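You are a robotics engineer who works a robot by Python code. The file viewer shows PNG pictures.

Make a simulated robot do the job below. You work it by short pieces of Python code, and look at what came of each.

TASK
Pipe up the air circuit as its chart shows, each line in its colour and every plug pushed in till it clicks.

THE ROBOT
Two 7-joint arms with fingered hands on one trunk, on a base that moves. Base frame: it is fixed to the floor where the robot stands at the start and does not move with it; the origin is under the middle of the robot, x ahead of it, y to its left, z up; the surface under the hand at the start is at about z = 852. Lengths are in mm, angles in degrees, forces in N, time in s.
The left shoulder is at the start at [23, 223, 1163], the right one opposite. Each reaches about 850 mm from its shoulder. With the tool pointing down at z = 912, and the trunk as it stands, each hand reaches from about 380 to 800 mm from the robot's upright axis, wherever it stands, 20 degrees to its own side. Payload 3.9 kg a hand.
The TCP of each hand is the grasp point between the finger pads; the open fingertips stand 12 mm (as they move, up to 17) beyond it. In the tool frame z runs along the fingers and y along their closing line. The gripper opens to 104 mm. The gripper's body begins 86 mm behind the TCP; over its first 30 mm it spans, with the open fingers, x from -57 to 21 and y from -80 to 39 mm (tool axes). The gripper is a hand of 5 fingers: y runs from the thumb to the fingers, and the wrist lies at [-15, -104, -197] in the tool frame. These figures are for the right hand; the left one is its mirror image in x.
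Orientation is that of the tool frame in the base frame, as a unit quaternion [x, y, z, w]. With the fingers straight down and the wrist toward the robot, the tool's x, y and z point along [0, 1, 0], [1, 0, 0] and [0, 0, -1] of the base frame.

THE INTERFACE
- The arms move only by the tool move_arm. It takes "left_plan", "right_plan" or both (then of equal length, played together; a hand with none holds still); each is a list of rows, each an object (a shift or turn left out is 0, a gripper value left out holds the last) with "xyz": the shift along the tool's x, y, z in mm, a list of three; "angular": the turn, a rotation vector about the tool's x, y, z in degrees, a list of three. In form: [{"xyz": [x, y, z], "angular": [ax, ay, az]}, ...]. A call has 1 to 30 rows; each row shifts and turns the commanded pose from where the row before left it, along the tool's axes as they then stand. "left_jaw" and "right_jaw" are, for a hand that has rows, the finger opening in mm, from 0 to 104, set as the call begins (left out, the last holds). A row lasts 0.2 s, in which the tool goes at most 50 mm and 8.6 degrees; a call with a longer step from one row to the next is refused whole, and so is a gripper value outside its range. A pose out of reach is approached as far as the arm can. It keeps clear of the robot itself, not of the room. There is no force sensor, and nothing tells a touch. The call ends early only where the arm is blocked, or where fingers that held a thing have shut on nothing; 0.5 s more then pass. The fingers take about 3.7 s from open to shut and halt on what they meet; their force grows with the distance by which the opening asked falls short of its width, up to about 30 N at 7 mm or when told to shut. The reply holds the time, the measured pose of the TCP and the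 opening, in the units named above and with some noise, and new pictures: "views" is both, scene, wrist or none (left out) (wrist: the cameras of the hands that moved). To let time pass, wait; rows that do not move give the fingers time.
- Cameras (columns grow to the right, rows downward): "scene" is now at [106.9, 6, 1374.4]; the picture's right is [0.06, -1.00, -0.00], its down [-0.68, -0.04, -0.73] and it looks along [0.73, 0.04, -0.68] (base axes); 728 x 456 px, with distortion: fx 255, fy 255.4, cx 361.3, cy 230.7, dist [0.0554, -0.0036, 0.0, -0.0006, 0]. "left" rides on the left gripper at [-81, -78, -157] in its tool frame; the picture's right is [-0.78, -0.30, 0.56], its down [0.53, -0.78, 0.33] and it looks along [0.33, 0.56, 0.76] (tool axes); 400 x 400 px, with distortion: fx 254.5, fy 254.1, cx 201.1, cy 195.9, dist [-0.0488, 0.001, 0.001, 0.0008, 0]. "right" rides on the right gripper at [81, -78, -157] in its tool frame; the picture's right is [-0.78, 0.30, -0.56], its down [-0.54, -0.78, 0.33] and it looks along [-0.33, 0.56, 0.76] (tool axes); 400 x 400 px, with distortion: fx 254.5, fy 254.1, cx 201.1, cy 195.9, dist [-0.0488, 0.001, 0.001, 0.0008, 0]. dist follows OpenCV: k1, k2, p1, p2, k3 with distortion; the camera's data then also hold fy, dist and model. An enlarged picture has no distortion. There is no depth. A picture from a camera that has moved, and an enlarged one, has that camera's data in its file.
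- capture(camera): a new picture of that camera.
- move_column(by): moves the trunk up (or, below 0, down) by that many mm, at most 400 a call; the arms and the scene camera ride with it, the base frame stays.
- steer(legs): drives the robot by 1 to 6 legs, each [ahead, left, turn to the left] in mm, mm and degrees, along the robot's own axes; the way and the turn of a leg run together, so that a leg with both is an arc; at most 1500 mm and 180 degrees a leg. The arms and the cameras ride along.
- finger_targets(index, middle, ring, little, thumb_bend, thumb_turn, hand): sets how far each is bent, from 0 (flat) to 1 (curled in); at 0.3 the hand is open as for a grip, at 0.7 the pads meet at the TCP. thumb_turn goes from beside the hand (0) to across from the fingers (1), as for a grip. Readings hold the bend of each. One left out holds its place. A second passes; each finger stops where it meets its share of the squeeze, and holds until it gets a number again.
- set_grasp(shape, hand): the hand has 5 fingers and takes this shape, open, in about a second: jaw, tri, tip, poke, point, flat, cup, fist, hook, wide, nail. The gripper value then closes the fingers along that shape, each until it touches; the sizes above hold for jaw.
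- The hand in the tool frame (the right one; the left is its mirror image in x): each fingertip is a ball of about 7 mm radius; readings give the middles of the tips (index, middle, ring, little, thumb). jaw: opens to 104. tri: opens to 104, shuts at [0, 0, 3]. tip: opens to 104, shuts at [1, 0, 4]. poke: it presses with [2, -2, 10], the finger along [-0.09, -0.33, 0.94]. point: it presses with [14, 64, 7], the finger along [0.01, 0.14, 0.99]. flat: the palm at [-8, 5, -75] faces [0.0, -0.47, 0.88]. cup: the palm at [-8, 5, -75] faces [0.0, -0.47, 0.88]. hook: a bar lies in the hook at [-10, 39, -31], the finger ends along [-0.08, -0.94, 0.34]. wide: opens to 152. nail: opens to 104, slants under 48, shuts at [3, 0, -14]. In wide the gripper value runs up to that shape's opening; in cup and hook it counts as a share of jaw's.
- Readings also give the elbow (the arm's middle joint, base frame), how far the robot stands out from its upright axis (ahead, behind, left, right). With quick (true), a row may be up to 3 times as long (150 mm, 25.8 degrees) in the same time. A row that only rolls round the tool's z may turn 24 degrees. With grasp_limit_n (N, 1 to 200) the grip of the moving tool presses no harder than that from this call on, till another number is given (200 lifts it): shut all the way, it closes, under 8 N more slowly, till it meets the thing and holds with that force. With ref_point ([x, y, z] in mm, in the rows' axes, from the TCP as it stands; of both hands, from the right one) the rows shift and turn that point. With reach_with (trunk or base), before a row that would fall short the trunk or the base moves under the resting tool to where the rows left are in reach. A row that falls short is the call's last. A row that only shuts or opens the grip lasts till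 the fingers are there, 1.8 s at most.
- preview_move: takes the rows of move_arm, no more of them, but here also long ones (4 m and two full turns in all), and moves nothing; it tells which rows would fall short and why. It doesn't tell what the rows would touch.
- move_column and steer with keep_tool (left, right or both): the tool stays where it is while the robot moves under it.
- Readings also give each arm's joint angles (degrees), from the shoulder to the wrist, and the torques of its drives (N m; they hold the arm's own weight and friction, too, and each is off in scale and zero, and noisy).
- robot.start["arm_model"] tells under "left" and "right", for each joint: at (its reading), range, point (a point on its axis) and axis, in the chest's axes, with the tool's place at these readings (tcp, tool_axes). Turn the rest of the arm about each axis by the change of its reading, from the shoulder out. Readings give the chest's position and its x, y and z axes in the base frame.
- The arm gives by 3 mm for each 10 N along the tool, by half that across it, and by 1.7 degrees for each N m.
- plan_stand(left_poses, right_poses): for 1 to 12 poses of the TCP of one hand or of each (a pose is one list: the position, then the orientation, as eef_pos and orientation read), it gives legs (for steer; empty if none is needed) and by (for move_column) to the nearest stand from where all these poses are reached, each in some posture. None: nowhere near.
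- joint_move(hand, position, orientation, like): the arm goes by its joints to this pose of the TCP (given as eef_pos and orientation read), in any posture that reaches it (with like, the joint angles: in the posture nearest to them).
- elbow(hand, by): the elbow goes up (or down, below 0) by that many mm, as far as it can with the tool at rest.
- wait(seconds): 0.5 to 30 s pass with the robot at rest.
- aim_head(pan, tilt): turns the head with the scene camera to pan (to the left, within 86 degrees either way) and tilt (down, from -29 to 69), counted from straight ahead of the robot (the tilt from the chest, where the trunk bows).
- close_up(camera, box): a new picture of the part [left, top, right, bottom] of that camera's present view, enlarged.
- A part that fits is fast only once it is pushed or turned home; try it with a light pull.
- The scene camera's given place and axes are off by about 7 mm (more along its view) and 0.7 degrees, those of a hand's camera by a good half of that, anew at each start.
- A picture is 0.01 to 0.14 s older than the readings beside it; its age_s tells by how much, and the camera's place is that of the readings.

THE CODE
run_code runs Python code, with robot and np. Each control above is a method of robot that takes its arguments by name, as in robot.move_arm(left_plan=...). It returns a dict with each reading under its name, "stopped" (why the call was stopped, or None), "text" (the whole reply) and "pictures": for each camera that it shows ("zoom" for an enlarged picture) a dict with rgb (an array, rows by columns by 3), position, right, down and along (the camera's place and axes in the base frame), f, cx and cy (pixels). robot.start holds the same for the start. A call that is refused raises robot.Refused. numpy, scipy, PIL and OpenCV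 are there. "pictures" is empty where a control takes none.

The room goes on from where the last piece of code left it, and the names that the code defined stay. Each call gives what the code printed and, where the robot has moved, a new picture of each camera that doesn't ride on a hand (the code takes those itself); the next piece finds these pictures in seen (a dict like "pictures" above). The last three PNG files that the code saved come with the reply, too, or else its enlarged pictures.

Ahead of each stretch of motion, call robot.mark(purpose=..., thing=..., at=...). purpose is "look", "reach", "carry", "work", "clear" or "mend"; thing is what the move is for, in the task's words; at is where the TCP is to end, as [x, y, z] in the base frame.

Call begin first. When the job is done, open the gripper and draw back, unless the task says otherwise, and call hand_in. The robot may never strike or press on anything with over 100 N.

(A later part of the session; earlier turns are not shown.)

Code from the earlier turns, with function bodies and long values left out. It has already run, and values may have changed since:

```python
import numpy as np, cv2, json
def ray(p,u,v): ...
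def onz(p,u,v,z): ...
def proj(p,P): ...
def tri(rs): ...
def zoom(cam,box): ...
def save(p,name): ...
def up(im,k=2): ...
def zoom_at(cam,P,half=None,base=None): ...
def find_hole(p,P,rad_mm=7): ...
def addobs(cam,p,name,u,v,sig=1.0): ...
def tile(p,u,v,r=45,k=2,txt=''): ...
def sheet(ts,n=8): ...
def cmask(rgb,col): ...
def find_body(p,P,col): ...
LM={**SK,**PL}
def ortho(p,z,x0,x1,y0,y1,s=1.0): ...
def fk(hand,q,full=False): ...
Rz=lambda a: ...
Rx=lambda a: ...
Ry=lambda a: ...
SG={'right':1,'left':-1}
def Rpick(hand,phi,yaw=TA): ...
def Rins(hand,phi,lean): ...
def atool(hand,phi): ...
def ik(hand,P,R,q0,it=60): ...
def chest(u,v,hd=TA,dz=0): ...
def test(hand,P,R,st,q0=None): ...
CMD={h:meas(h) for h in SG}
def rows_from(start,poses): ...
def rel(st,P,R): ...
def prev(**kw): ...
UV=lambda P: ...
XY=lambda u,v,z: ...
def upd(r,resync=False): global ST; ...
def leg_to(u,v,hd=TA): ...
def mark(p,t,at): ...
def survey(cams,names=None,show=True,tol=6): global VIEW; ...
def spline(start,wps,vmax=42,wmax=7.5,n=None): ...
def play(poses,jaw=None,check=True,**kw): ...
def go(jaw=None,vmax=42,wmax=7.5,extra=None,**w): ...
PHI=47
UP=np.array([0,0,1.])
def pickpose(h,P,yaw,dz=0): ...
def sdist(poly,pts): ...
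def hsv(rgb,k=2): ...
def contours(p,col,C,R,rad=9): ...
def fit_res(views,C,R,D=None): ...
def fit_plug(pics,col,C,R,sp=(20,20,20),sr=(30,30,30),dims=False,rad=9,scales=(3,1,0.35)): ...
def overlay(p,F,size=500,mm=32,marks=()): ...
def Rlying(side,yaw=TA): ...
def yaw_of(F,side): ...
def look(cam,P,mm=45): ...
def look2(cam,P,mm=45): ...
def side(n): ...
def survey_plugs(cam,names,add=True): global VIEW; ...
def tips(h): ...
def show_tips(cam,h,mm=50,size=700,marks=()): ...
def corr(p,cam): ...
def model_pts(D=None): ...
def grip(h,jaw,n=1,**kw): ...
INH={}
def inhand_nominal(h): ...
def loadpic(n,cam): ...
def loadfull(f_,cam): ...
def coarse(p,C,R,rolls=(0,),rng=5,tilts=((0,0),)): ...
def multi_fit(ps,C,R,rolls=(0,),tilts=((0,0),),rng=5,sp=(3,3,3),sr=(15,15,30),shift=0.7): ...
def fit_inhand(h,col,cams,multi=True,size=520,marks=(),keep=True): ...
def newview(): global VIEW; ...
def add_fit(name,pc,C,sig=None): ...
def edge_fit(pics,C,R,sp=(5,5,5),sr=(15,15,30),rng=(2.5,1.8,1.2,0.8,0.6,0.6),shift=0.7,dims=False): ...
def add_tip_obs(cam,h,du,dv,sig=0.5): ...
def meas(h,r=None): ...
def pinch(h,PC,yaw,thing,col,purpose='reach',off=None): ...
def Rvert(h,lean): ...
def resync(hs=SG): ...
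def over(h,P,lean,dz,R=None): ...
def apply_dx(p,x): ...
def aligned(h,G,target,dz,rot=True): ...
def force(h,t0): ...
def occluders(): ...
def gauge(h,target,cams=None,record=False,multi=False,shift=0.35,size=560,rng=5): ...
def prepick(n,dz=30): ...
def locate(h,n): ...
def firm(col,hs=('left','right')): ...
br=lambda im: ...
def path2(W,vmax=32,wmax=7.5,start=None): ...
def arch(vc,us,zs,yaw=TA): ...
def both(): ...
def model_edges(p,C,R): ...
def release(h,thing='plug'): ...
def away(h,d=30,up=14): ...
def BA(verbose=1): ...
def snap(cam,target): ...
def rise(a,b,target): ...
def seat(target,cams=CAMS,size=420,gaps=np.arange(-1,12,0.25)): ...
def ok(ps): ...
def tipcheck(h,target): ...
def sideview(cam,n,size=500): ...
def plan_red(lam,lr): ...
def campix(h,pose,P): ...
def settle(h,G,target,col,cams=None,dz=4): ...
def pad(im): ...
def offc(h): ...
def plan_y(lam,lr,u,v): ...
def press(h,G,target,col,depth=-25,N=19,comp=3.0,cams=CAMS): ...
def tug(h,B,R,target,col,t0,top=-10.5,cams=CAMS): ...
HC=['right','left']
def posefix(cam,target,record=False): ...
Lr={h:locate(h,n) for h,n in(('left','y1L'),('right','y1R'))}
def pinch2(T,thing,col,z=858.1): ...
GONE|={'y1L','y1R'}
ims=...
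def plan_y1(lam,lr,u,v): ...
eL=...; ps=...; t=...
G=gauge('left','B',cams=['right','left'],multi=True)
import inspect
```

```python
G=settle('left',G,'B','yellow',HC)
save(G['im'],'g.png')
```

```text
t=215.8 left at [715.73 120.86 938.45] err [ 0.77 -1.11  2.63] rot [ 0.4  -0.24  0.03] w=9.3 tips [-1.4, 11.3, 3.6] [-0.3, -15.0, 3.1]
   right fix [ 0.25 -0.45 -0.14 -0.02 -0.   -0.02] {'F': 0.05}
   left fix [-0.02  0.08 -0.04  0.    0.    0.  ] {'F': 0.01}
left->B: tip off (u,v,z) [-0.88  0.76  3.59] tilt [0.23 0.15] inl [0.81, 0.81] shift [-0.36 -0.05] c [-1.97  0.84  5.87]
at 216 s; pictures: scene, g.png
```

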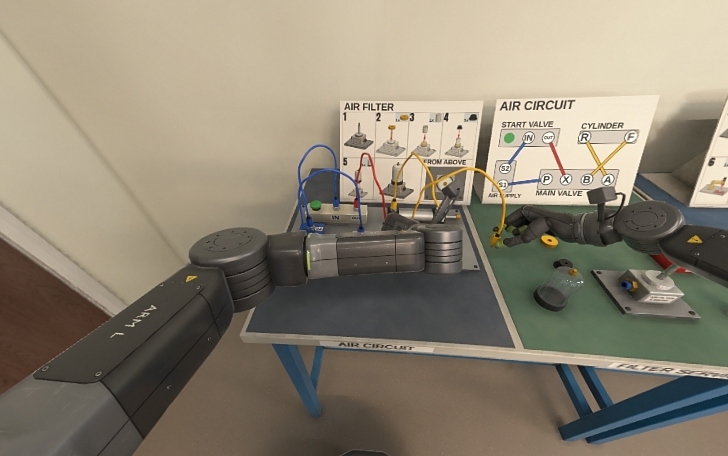

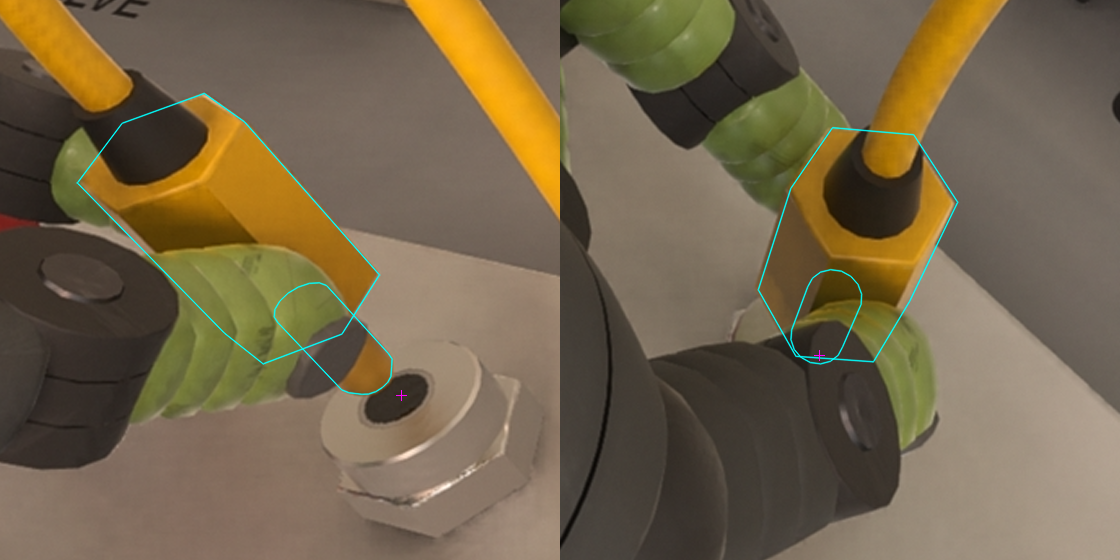

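```python
G['off']=G['off']-(XY(-0.15,0.4,0)-XY(0,0,0))
B,R,t0,Sx=press('left',G,'B','yellow',cams=HC)
ims=[Sx['im']]
if Sx['gap']<1 and Sx['inl']>0.55:
    S2_=tug('left',B,R,'B','yellow',t0,cams=HC);ims.append(S2_['im'])
save(np.vstack(ims),'s.png')
```

```text
t=217.1 left at [716.04 122.39 927.23] err [0.21 0.62 2.99] rot [-0.05 -0.11  0.02] w=9.5 tips [-1.2, 10.1, 5.0] [-0.7, -14.6, 2.9]
t=218.7 left at [716.   121.69 916.59] err [1.32 2.69 9.35] rot [-0.01 -0.57  0.22] w=8.7 tips [-1.3, 10.6, 4.1] [-2.4, -13.0, 1.6]
   right fix [ 0.9  -1.65 -0.36 -0.05 -0.01 -0.07] {'F': 0.15}
   left fix [ 0.58 -0.92  0.93 -0.03 -0.04 -0.02] {'F': 0.1}
B: shoulder [-0.37  1.07 -0.06] tilt [ 0.05 -1.95] inl 0.85 shift [ 0.08 -0.17]
t=219.7 left at [717.75 120.51 920.43] err [ 1.92 -1.27 -1.31] rot [-0.08  0.24 -0.06] w=8.1 tips [-1.3, 10.6, 4.1] [1.9, -13.7, 2.1]
force change [ -1.83  -5.06 -27.57]
   right fix [-0.02 -0.65 -0.61 -0.03  0.02 -0.02] {'F': 0.07}
   left fix [ 0.08 -0.88  0.27 -0.02 -0.01 -0.03] {'F': 0.06}
B: shoulder [-0.29  1.05  0.09] tilt [0.96 2.62] inl 0.79 shift [ 0.36 -0.06]
at 220 s; pictures: scene, s.png
```

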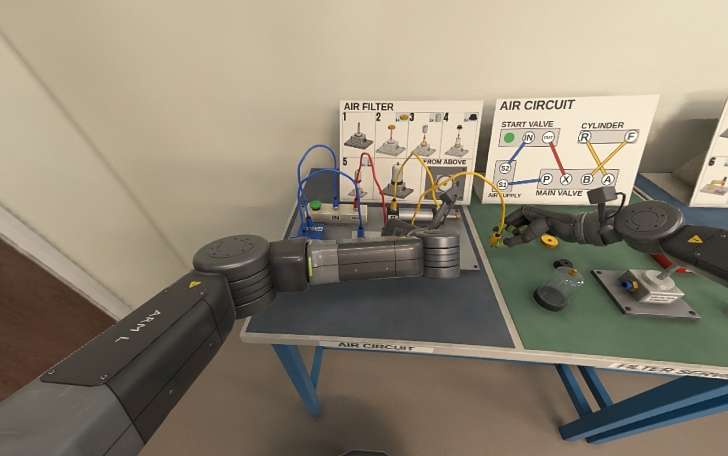

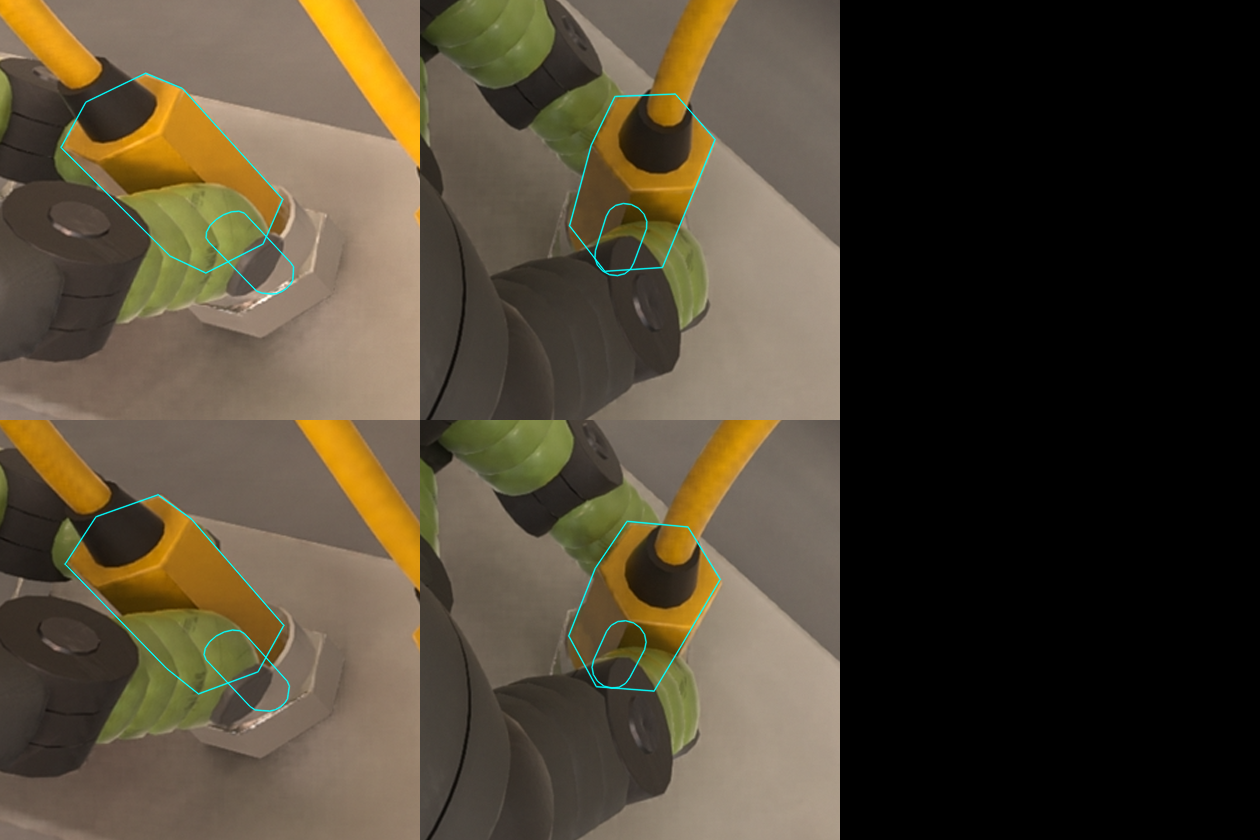

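```python
release('left','yellow plug in B')
F_=fit_inhand('right','y',['right','scene'])
save(F_['im'],'g.png')
print('left',UV(CMD['left'][0]),'right',UV(CMD['right'][0]))
for (u,v,z,l) in [(640,60,955,45),(640,100,955,40),(630,150,955,30),(630,200,950,20),(640,120,950,20),(640,160,945,10),(650,60,950,30)]:
    ps_=(XY(u,v,z),Rins('left',PHI,l))
    print((u,v,z,l),'F',campix('left',ps_,LM['F']),'X',campix('left',ps_,LM['X']))
both()
```

```text
t=221.0 left at [717.67 121.65 921.62] err [2.17 0.65 2.86] rot [-0.05  0.04  0.13] w=29.1 tips [-0.5, 22.3, 4.1] [0.8, -23.2, 2.8]
right ['right', 'scene'] c [1.53 0.91 6.28] phi 45.5 skew 1.0 inl 0.87 266 shift [ 0.43 -0.18] 
   tips in plug frame [ 0.41 10.91 -0.79] [ -6.85 -13.47  -1.44] stem tip [714.14 -71.49 911.73] axis [0.014, 0.008, -1.0]
left [724.57  39.85 918.76] right [ 699.98 -155.17  938.55]
(640, 60, 955, 45) F (array([354., 176.]), 'az', -18, 'el', 35) X (array([203., 184.]), 'az', 19, 'el', 49)
(640, 100, 955, 40) F (array([371., 177.]), 'az', -26, 'el', 33) X (array([229., 196.]), 'az', 4, 'el', 50)
(630, 150, 955, 30) F (array([376., 159.]), 'az', -34, 'el', 30) X (array([259., 196.]), 'az', -15, 'el', 48)
(630, 200, 950, 20) F (array([378., 139.]), 'az', -42, 'el', 27) X (array([288., 190.]), 'az', -32, 'el', 44)
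(640, 120, 950, 20) F (array([328., 137.]), 'az', -33, 'el', 31) X (array([219., 189.]), 'az', -12, 'el', 49)
(640, 160, 945, 10) F (array([324., 119.]), 'az', -40, 'el', 28) X (array([241., 182.]), 'az', -28, 'el', 46)
(650, 60, 950, 30) F (array([315., 150.]), 'az', -22, 'el', 34) X (array([178., 187.]), 'az', 12, 'el', 50)
at 221 s; pictures: scene, g.png, b.png
```

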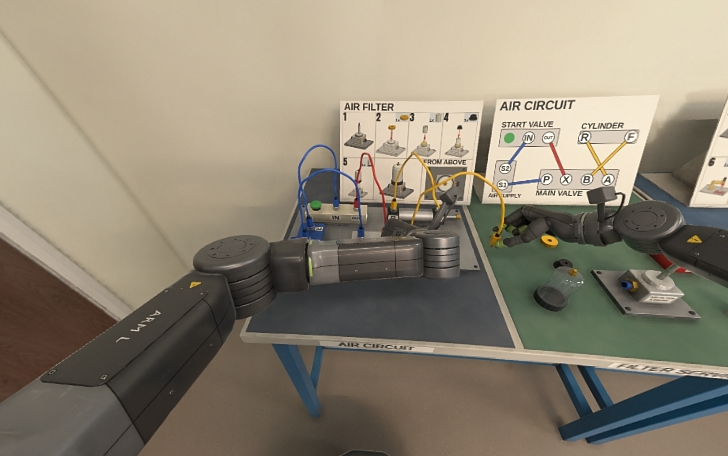

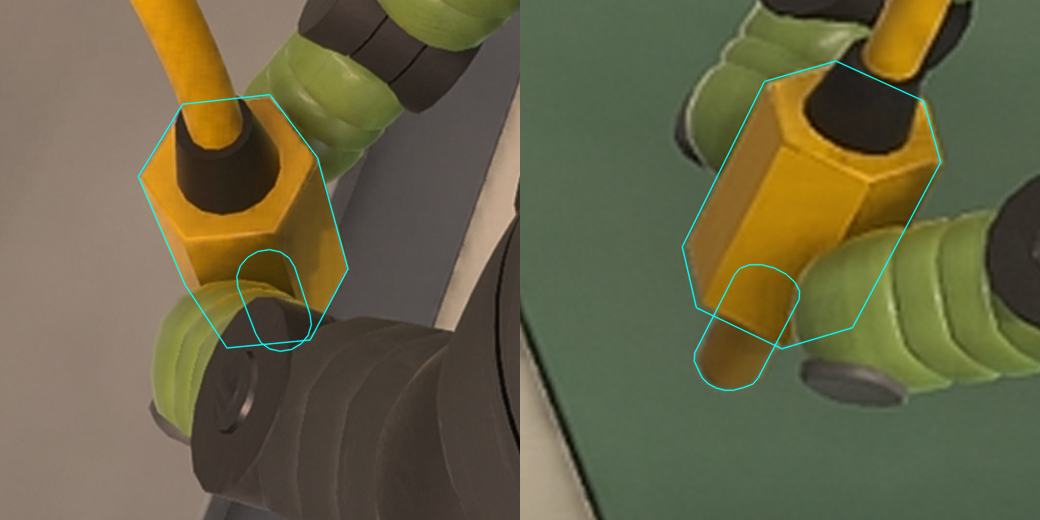

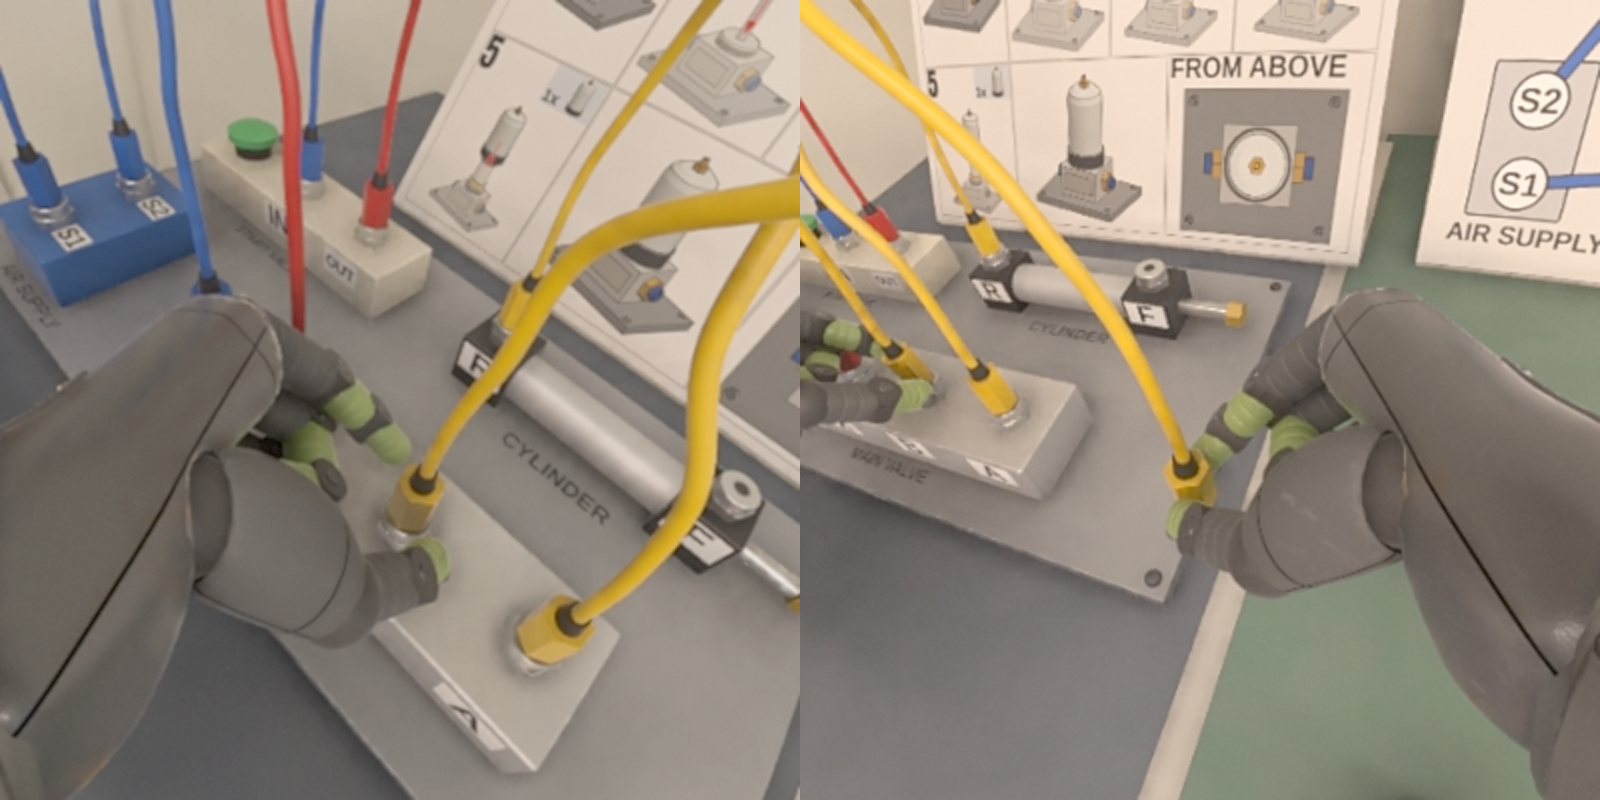

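```python
obs=(XY(630,220,950),Rins('left',PHI,10))
print(campix('left',obs,LM['F']),campix('left',obs,LM['X']),campix('left',obs,LM['B']))
e=over('right',LM['F'],12,9)
W=dict(left=[away('left',40,16),(XY(645,130,948),Rins('left',PHI,35)),obs],
       right=[over('right',XY(735,-143,922),1,0),over('right',XY(812,-95,932),8,0),e])
ps=path2(W,36);print(len(ps['left']),ok(ps))
if 'every row is in reach' in ok(ps):
    mark('carry','yellow plug to F',e[0]);play(ps)
    both()
```

```text
(array([353., 119.]), 'az', -45, 'el', 26) (array([286., 177.]), 'az', -40, 'el', 41) (array([333., 177.]), 'az', -49, 'el', 37)
11 every row is in reach
t=224.4 left at [601.53 288.55 952.03] err [ 0.23 -0.83  2.03] rot [-0.09  0.03 -0.32] w=31.3 tips [-0.5, 22.3, 4.1] [0.2, -23.6, 2.8]
t=224.4 right at [851.81  30.7  946.48] err [ 0.89 -1.86  1.97] rot [0.11 0.16 0.12] w=9.9 tips [1.1, 11.7, 4.5] [-0.1, -14.2, 2.7]
at 224 s; pictures: scene, b.png
```

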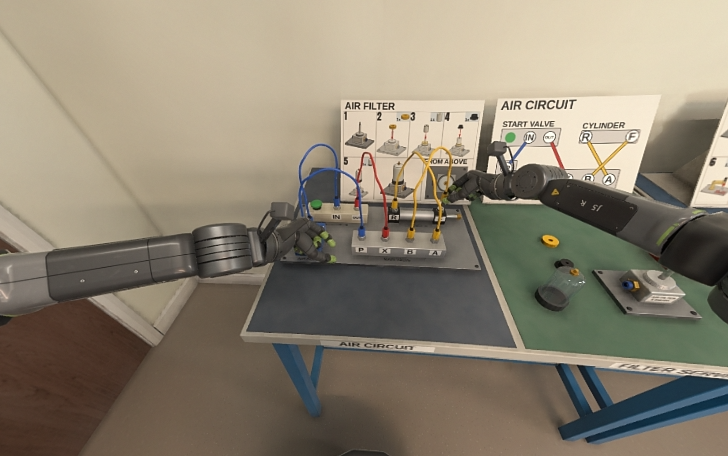

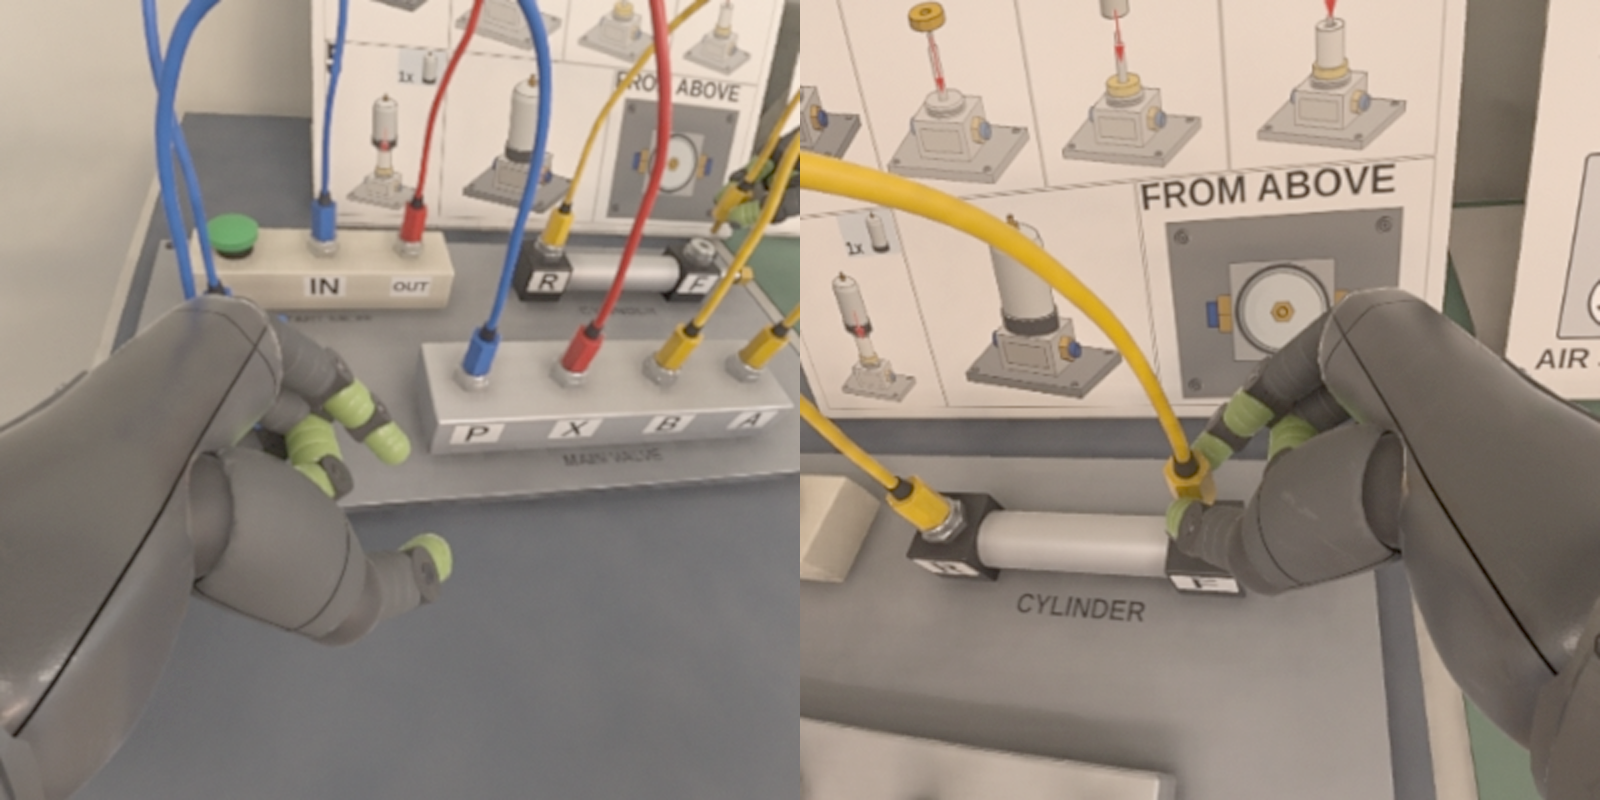

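```python
G=gauge('right','F',multi=True)
save(G['im'],'g.png')
rows=[]
for n in ['P','X','B','A']:
    s_=seat(n,['left','scene']);rows.append(s_['im'])
save(np.vstack([np.hstack(rows[:2]),np.hstack(rows[2:])]),'s.png')
```

```text
left fix [ 0.1   0.34 -0.29  0.02  0.01  0.02] {'F': 0.0}
   scene fix [0. 0. 0. 0. 0. 0.] {}
   right fix [0. 0. 0. 0. 0. 0.] {}
right->F: tip off (u,v,z) [ 0.93 -1.07 11.33] tilt [-0.22  0.95] inl [0.85, 0.85, 0.85, 0.85] shift [-0.83 -0.3   0.37  0.12] c [2.15 1.17 6.39]
P: shoulder [-0.14 -0.05  0.17] tilt [1.05 0.39] inl 0.80 shift [-0.92  0.63]
X: shoulder [-0.46  0.09 -0.17] tilt [0.21 0.52] inl 0.81 shift [-1.04  0.01]
B: shoulder [-0.1   0.    0.58] tilt [-0.28  0.46] inl 0.87 shift [-0.98 -0.36]
A: shoulder [ 0.16 -0.17  0.55] tilt [ 2.28 -0.68] inl 0.80 shift [-1.07 -0.34]
at 224 s; pictures: g.png
```

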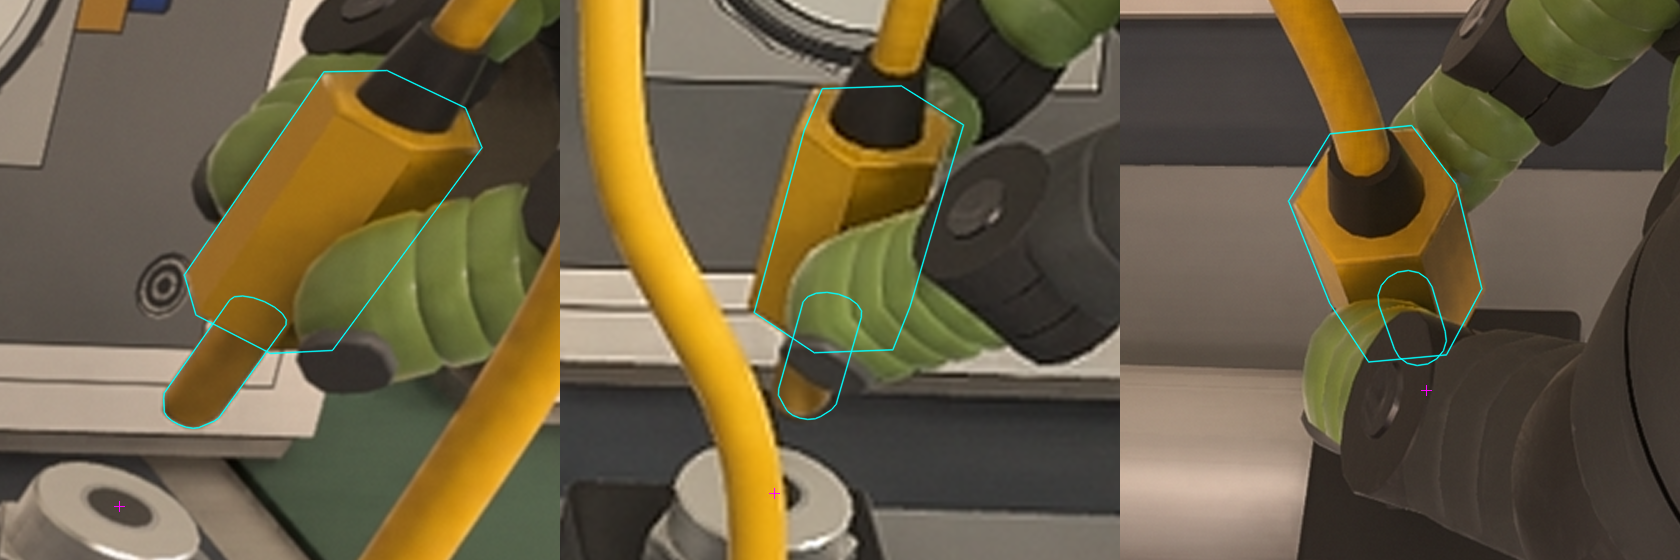

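```python
G=settle('right',G,'F','yellow')
save(G['im'],'g.png')
```

```text
t=225.6 right at [850.01  31.59 939.42] err [ 0.29 -2.39  2.16] rot [0.24 0.17 0.05] w=9.9 tips [1.1, 11.7, 4.5] [-0.1, -14.2, 2.7]
   left fix [0. 0. 0. 0. 0. 0.] {}
   scene fix [0. 0. 0. 0. 0. 0.] {}
   right fix [0. 0. 0. 0. 0. 0.] {}
right->F: tip off (u,v,z) [-1.66  0.67  4.12] tilt [-0.18  0.65] inl [0.7, 0.78] shift [-0.86 -0.29  1.3  -0.76] c [2.53 0.09 6.89]
at 226 s; pictures: scene, g.png
```

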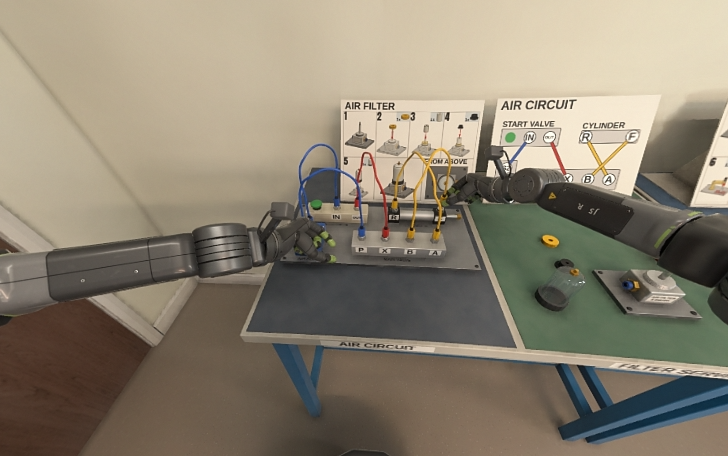

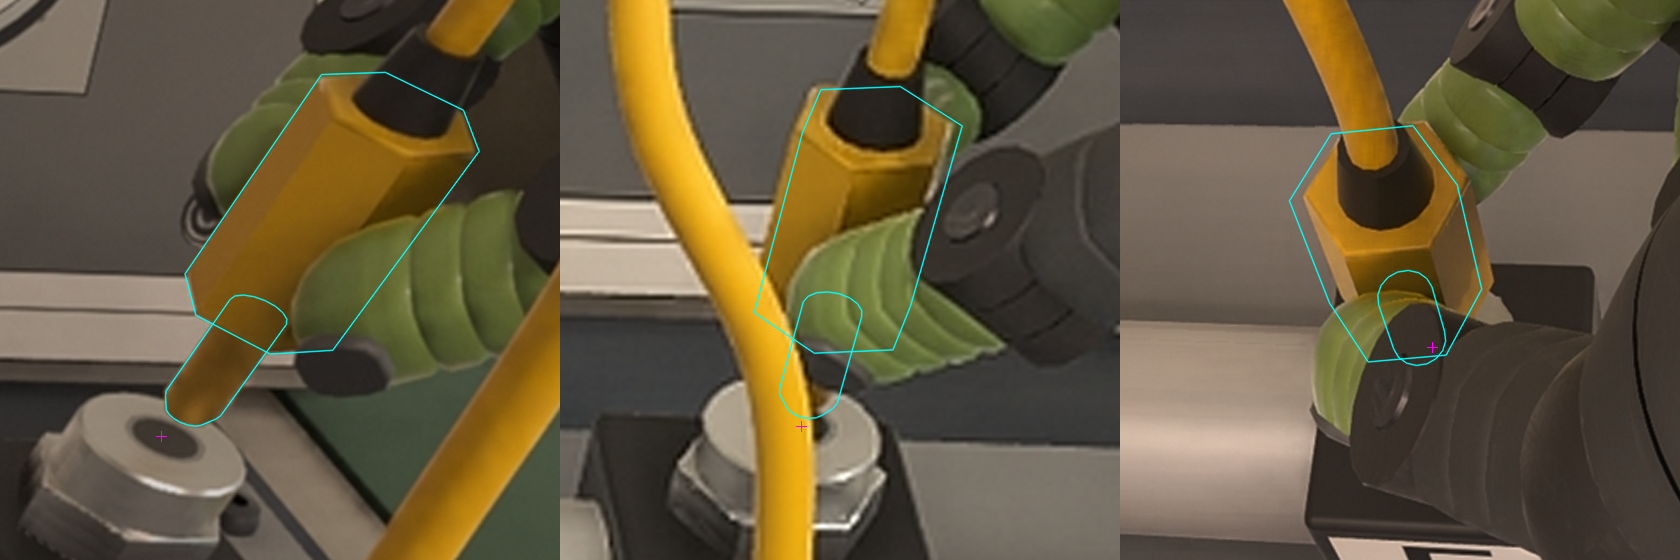

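```python
G['off']=XY(-0.6,0.0,3.8)-XY(0,0,0)
B,R,t0,Sx=press('right',G,'F','yellow',comp=3.5,cams=['left','scene','right'])
ims=[Sx['im']]
if Sx['gap']<1 and Sx['inl']>0.55:
    S2_=tug('right',B,R,'F','yellow',t0,cams=['left','scene','right']);ims.append(S2_['im'])
save(np.vstack(ims),'s2.png')
```

```text
t=226.8 right at [850.8   32.07 928.34] err [ 0.61 -2.29  2.81] rot [ 0.3  -0.31 -0.1 ] w=11.1 tips [1.1, 11.7, 4.5] [-0.1, -14.2, 2.7]
t=228.1 right at [850.44  32.25 919.42] err [ 3.73 -2.44 10.89] rot [ 0.66 -0.73 -0.23] w=9.5 tips [1.8, 11.1, 3.9] [0.2, -12.5, 2.7]
   left fix [0. 0. 0. 0. 0. 0.] {}
   scene fix [0. 0. 0. 0. 0. 0.] {}
   right fix [0. 0. 0. 0. 0. 0.] {}
F: shoulder [-0.71  0.07 -0.28] tilt [0.95 0.01] inl 0.72 shift [-1.24 -0.27  0.27 -1.06]
t=229.4 right at [850.13  32.88 922.9 ] err [-0.06 -1.48 -0.13] rot [ 0.15 -0.01  0.02] w=8.6 tips [1.8, 11.1, 3.9] [-1.4, -13.0, 3.6]
force change [ -4.38   0.86 -16.56]
   left fix [0. 0. 0. 0. 0. 0.] {}
   scene fix [0. 0. 0. 0. 0. 0.] {}
   right fix [0. 0. 0. 0. 0. 0.] {}
F: shoulder [-0.72  0.08 -0.34] tilt [ 0.1  -0.01] inl 0.73 shift [-0.8  -1.39 -0.23 -0.58]
at 229 s; pictures: scene, s2.png
```

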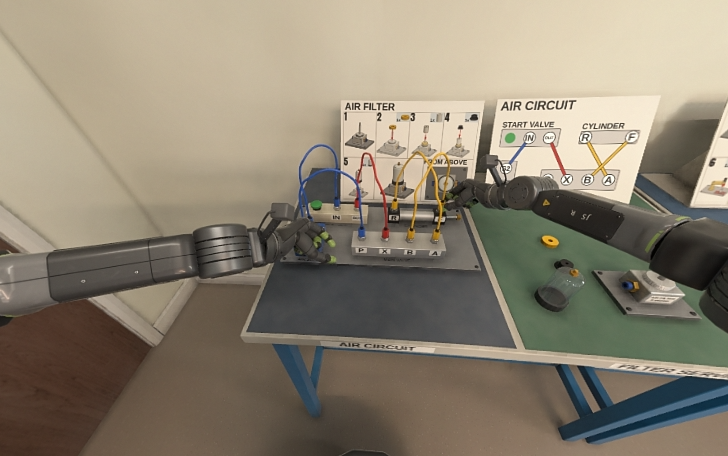

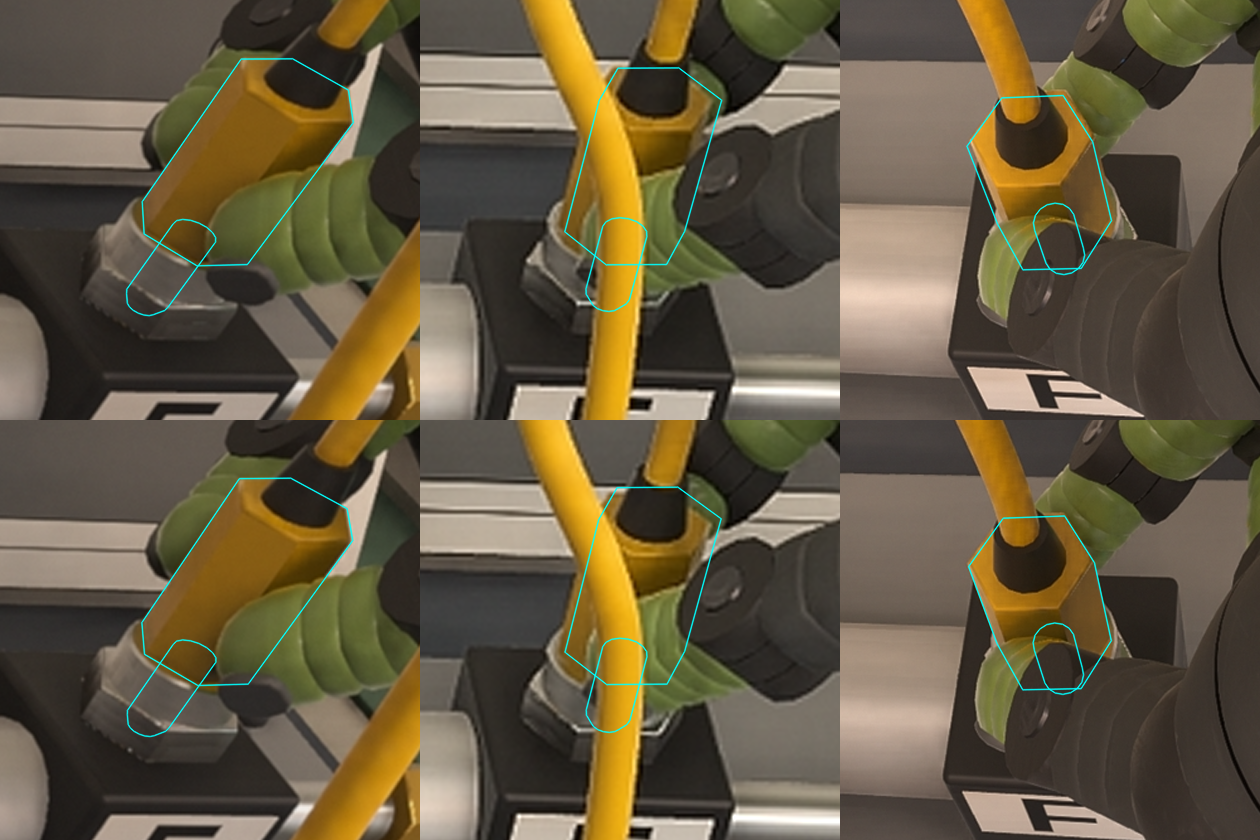

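```python
ims=[]
for n in ['S1','S2','IN','OUT','R','P','X','B','A','F']:
    s_=seat(n,['left','scene'] if n not in('S1','S2') else ['scene'])
    p=look('left' if n not in('S1','S2') else 'scene',LM[n]+UP*8,26)
    im=cv2.resize(p['rgb'],(340,int(340*p['rgb'].shape[0]/p['rgb'].shape[1])),interpolation=cv2.INTER_CUBIC)
    c=np.zeros((340,340,3),np.uint8);c[:min(340,im.shape[0])]=im[:340]
    cv2.putText(c,n,(5,28),0,1,(0,255,255),2);ims.append(c)
save(np.vstack([np.hstack(ims[:5]),np.hstack(ims[5:])]),'all.png')
```

```text
S1: shoulder [-0.04 -0.29  9.9 ] tilt [-0.1  -0.98] inl 0.20 shift []
S2: shoulder [-1.11  0.52 -2.1 ] tilt [-4.17 -4.47] inl 0.36 shift []
IN: shoulder [-2.33 -0.25 -1.06] tilt [-7.    0.51] inl 0.81 shift [-0.72  0.7 ]
OUT: shoulder [-1.07 -0.22 -1.72] tilt [-5.14  3.32] inl 0.61 shift [-1.25 -0.83]
R: shoulder [-1.6   0.44 -0.97] tilt [-3.09  1.47] inl 0.76 shift [-0.96  0.48]
P: shoulder [-0.19 -0.31 -0.37] tilt [1.57 0.21] inl 0.82 shift [-1.18  0.4 ]
X: shoulder [-0.28 -0.38 -0.09] tilt [ 1.63 -0.2 ] inl 0.81 shift [-1.4  -0.02]
B: shoulder [ 0.07 -0.67 -0.32] tilt [0.36 0.06] inl 0.90 shift [-1.68  0.26]
A: shoulder [-0.26 -0.31  0.38] tilt [ 2.27 -0.7 ] inl 0.81 shift [-1.49  0.48]
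F: shoulder [-1.5   0.91 -1.01] tilt [-3.21  3.49] inl 0.64 shift [-0.77 -0.79]
at 229 s; pictures: all.png
```

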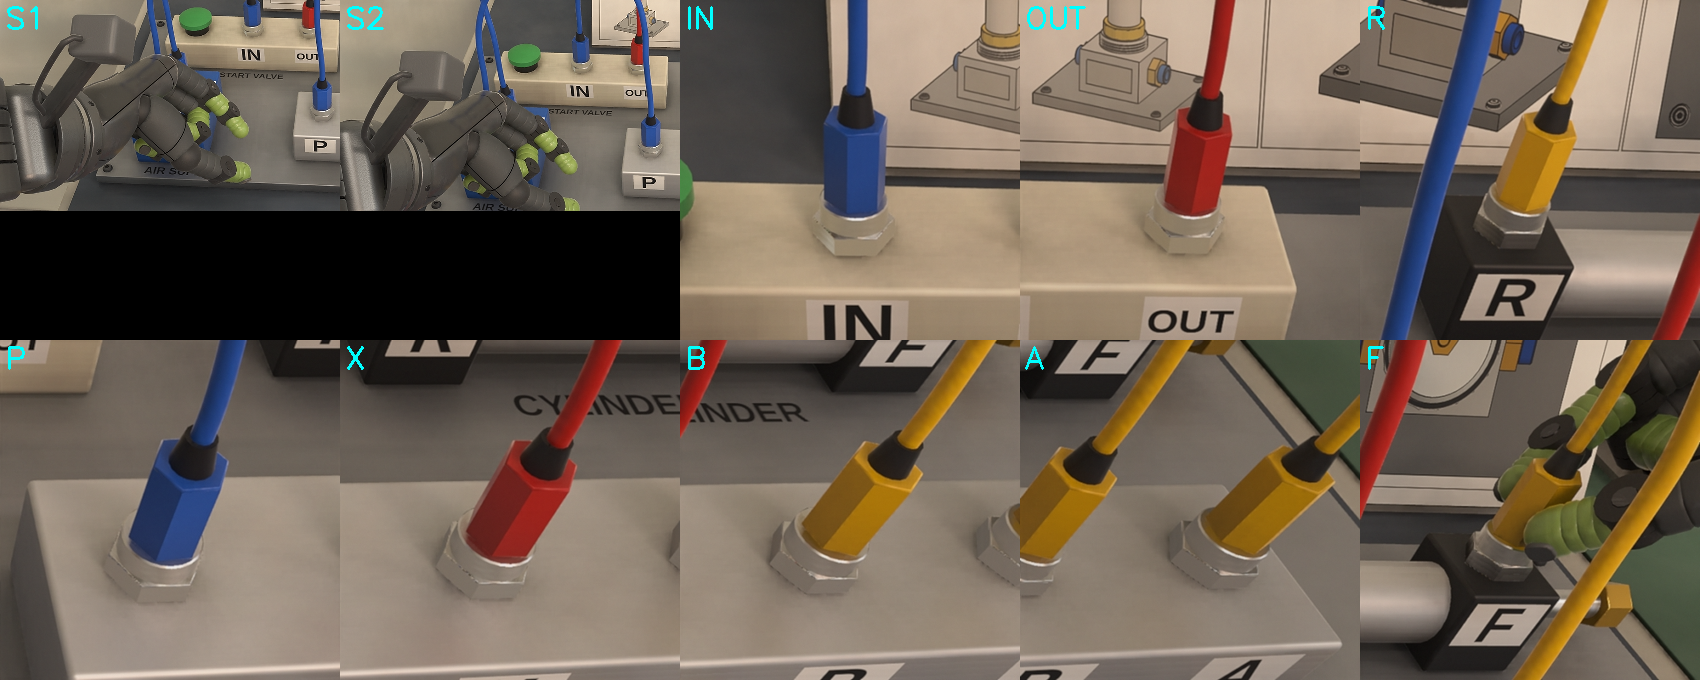

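```python
release('right','yellow plug in F')
eL=(XY(565,365,965),Rins('left',PHI,12));eR=(XY(680,-215,1025),Rins('right',PHI,14))
W=dict(left=[(XY(612,245,953),Rins('left',PHI,10)),eL],right=[away('right',45,20),eR])
ps=path2(W,36);t=ok(ps);print(len(ps['left']),t,campix('left',eL,LM['S1']),campix('left',eL,LM['S2']))
if 'every row is in reach' in t:
    mark('clear','the piped air circuit',eR[0]);play(ps)
    both()
```

```text
t=230.5 right at [850.53  34.03 921.75] err [ 0.69 -0.36  1.72] rot [ 0.29 -0.25  0.03] w=26.5 tips [1.0, 20.8, 4.1] [0.2, -24.2, 2.8]
10 every row is in reach (array([237., 160.]), 'az', -23, 'el', 42) (array([231., 135.]), 'az', -19, 'el', 37)
t=233.7 left at [521.27 426.01 966.68] err [ 0.85 -0.15  1.68] rot [-0.03 -0.02 -0.06] w=31.3 tips [-0.5, 22.3, 4.1] [0.2, -23.6, 2.8]
t=233.7 right at [ 702.31 -139.95 1025.27] err [ 2.47 -2.7   0.27] rot [ 0.17 -0.08  0.52] w=29.0 tips [0.4, 22.8, 4.4] [0.2, -24.2, 2.8]
at 234 s; pictures: scene, b.png
```

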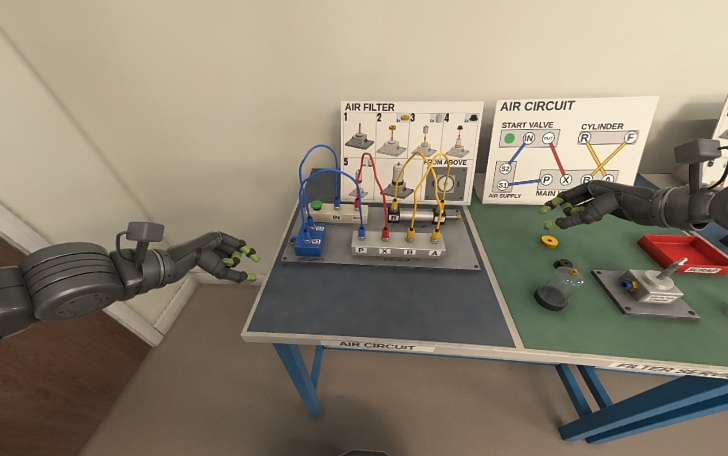

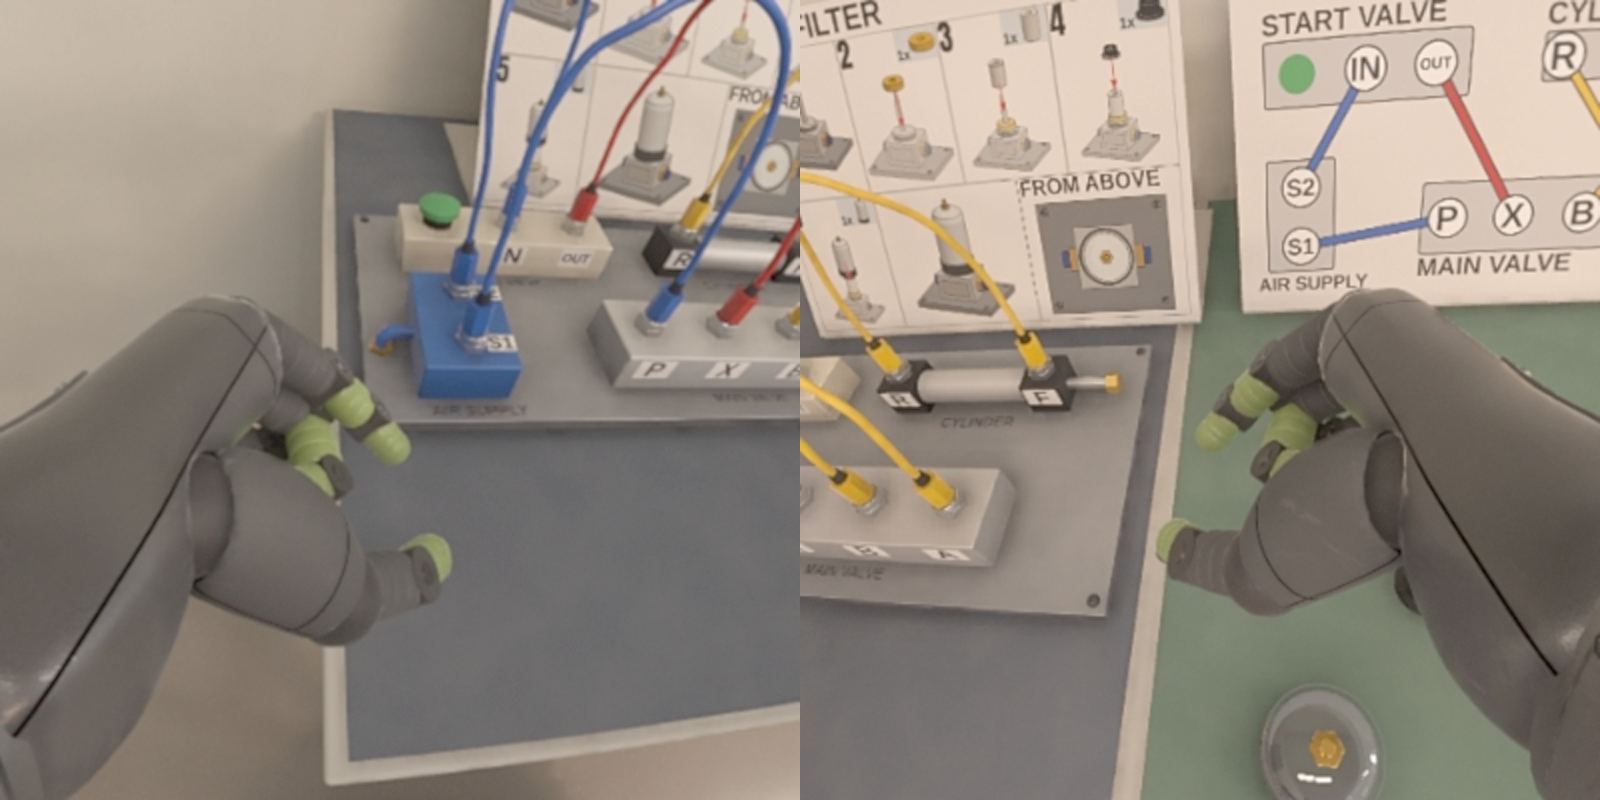

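```python
ims=[sideview(c,n,340) for n,c in [('S1','left'),('S2','left'),('IN','scene'),('OUT','left'),('R','right'),('P','left'),('X','left'),('B','right'),('A','right'),('F','right')]]
save(np.vstack([np.hstack(ims[:5]),np.hstack(ims[5:])]),'all2.png')
z=robot.close_up(camera='scene',box=[270,135,490,275])['pictures']['zoom']['rgb']
z2=robot.close_up(camera='scene',box=[470,85,690,225])['pictures']['zoom']['rgb']
save(cv2.resize(np.vstack([z,z2]),None,fx=1.5,fy=1.5,interpolation=cv2.INTER_CUBIC),'fin.png')
```

```text
at 234 s; pictures: all2.png, fin.png
```

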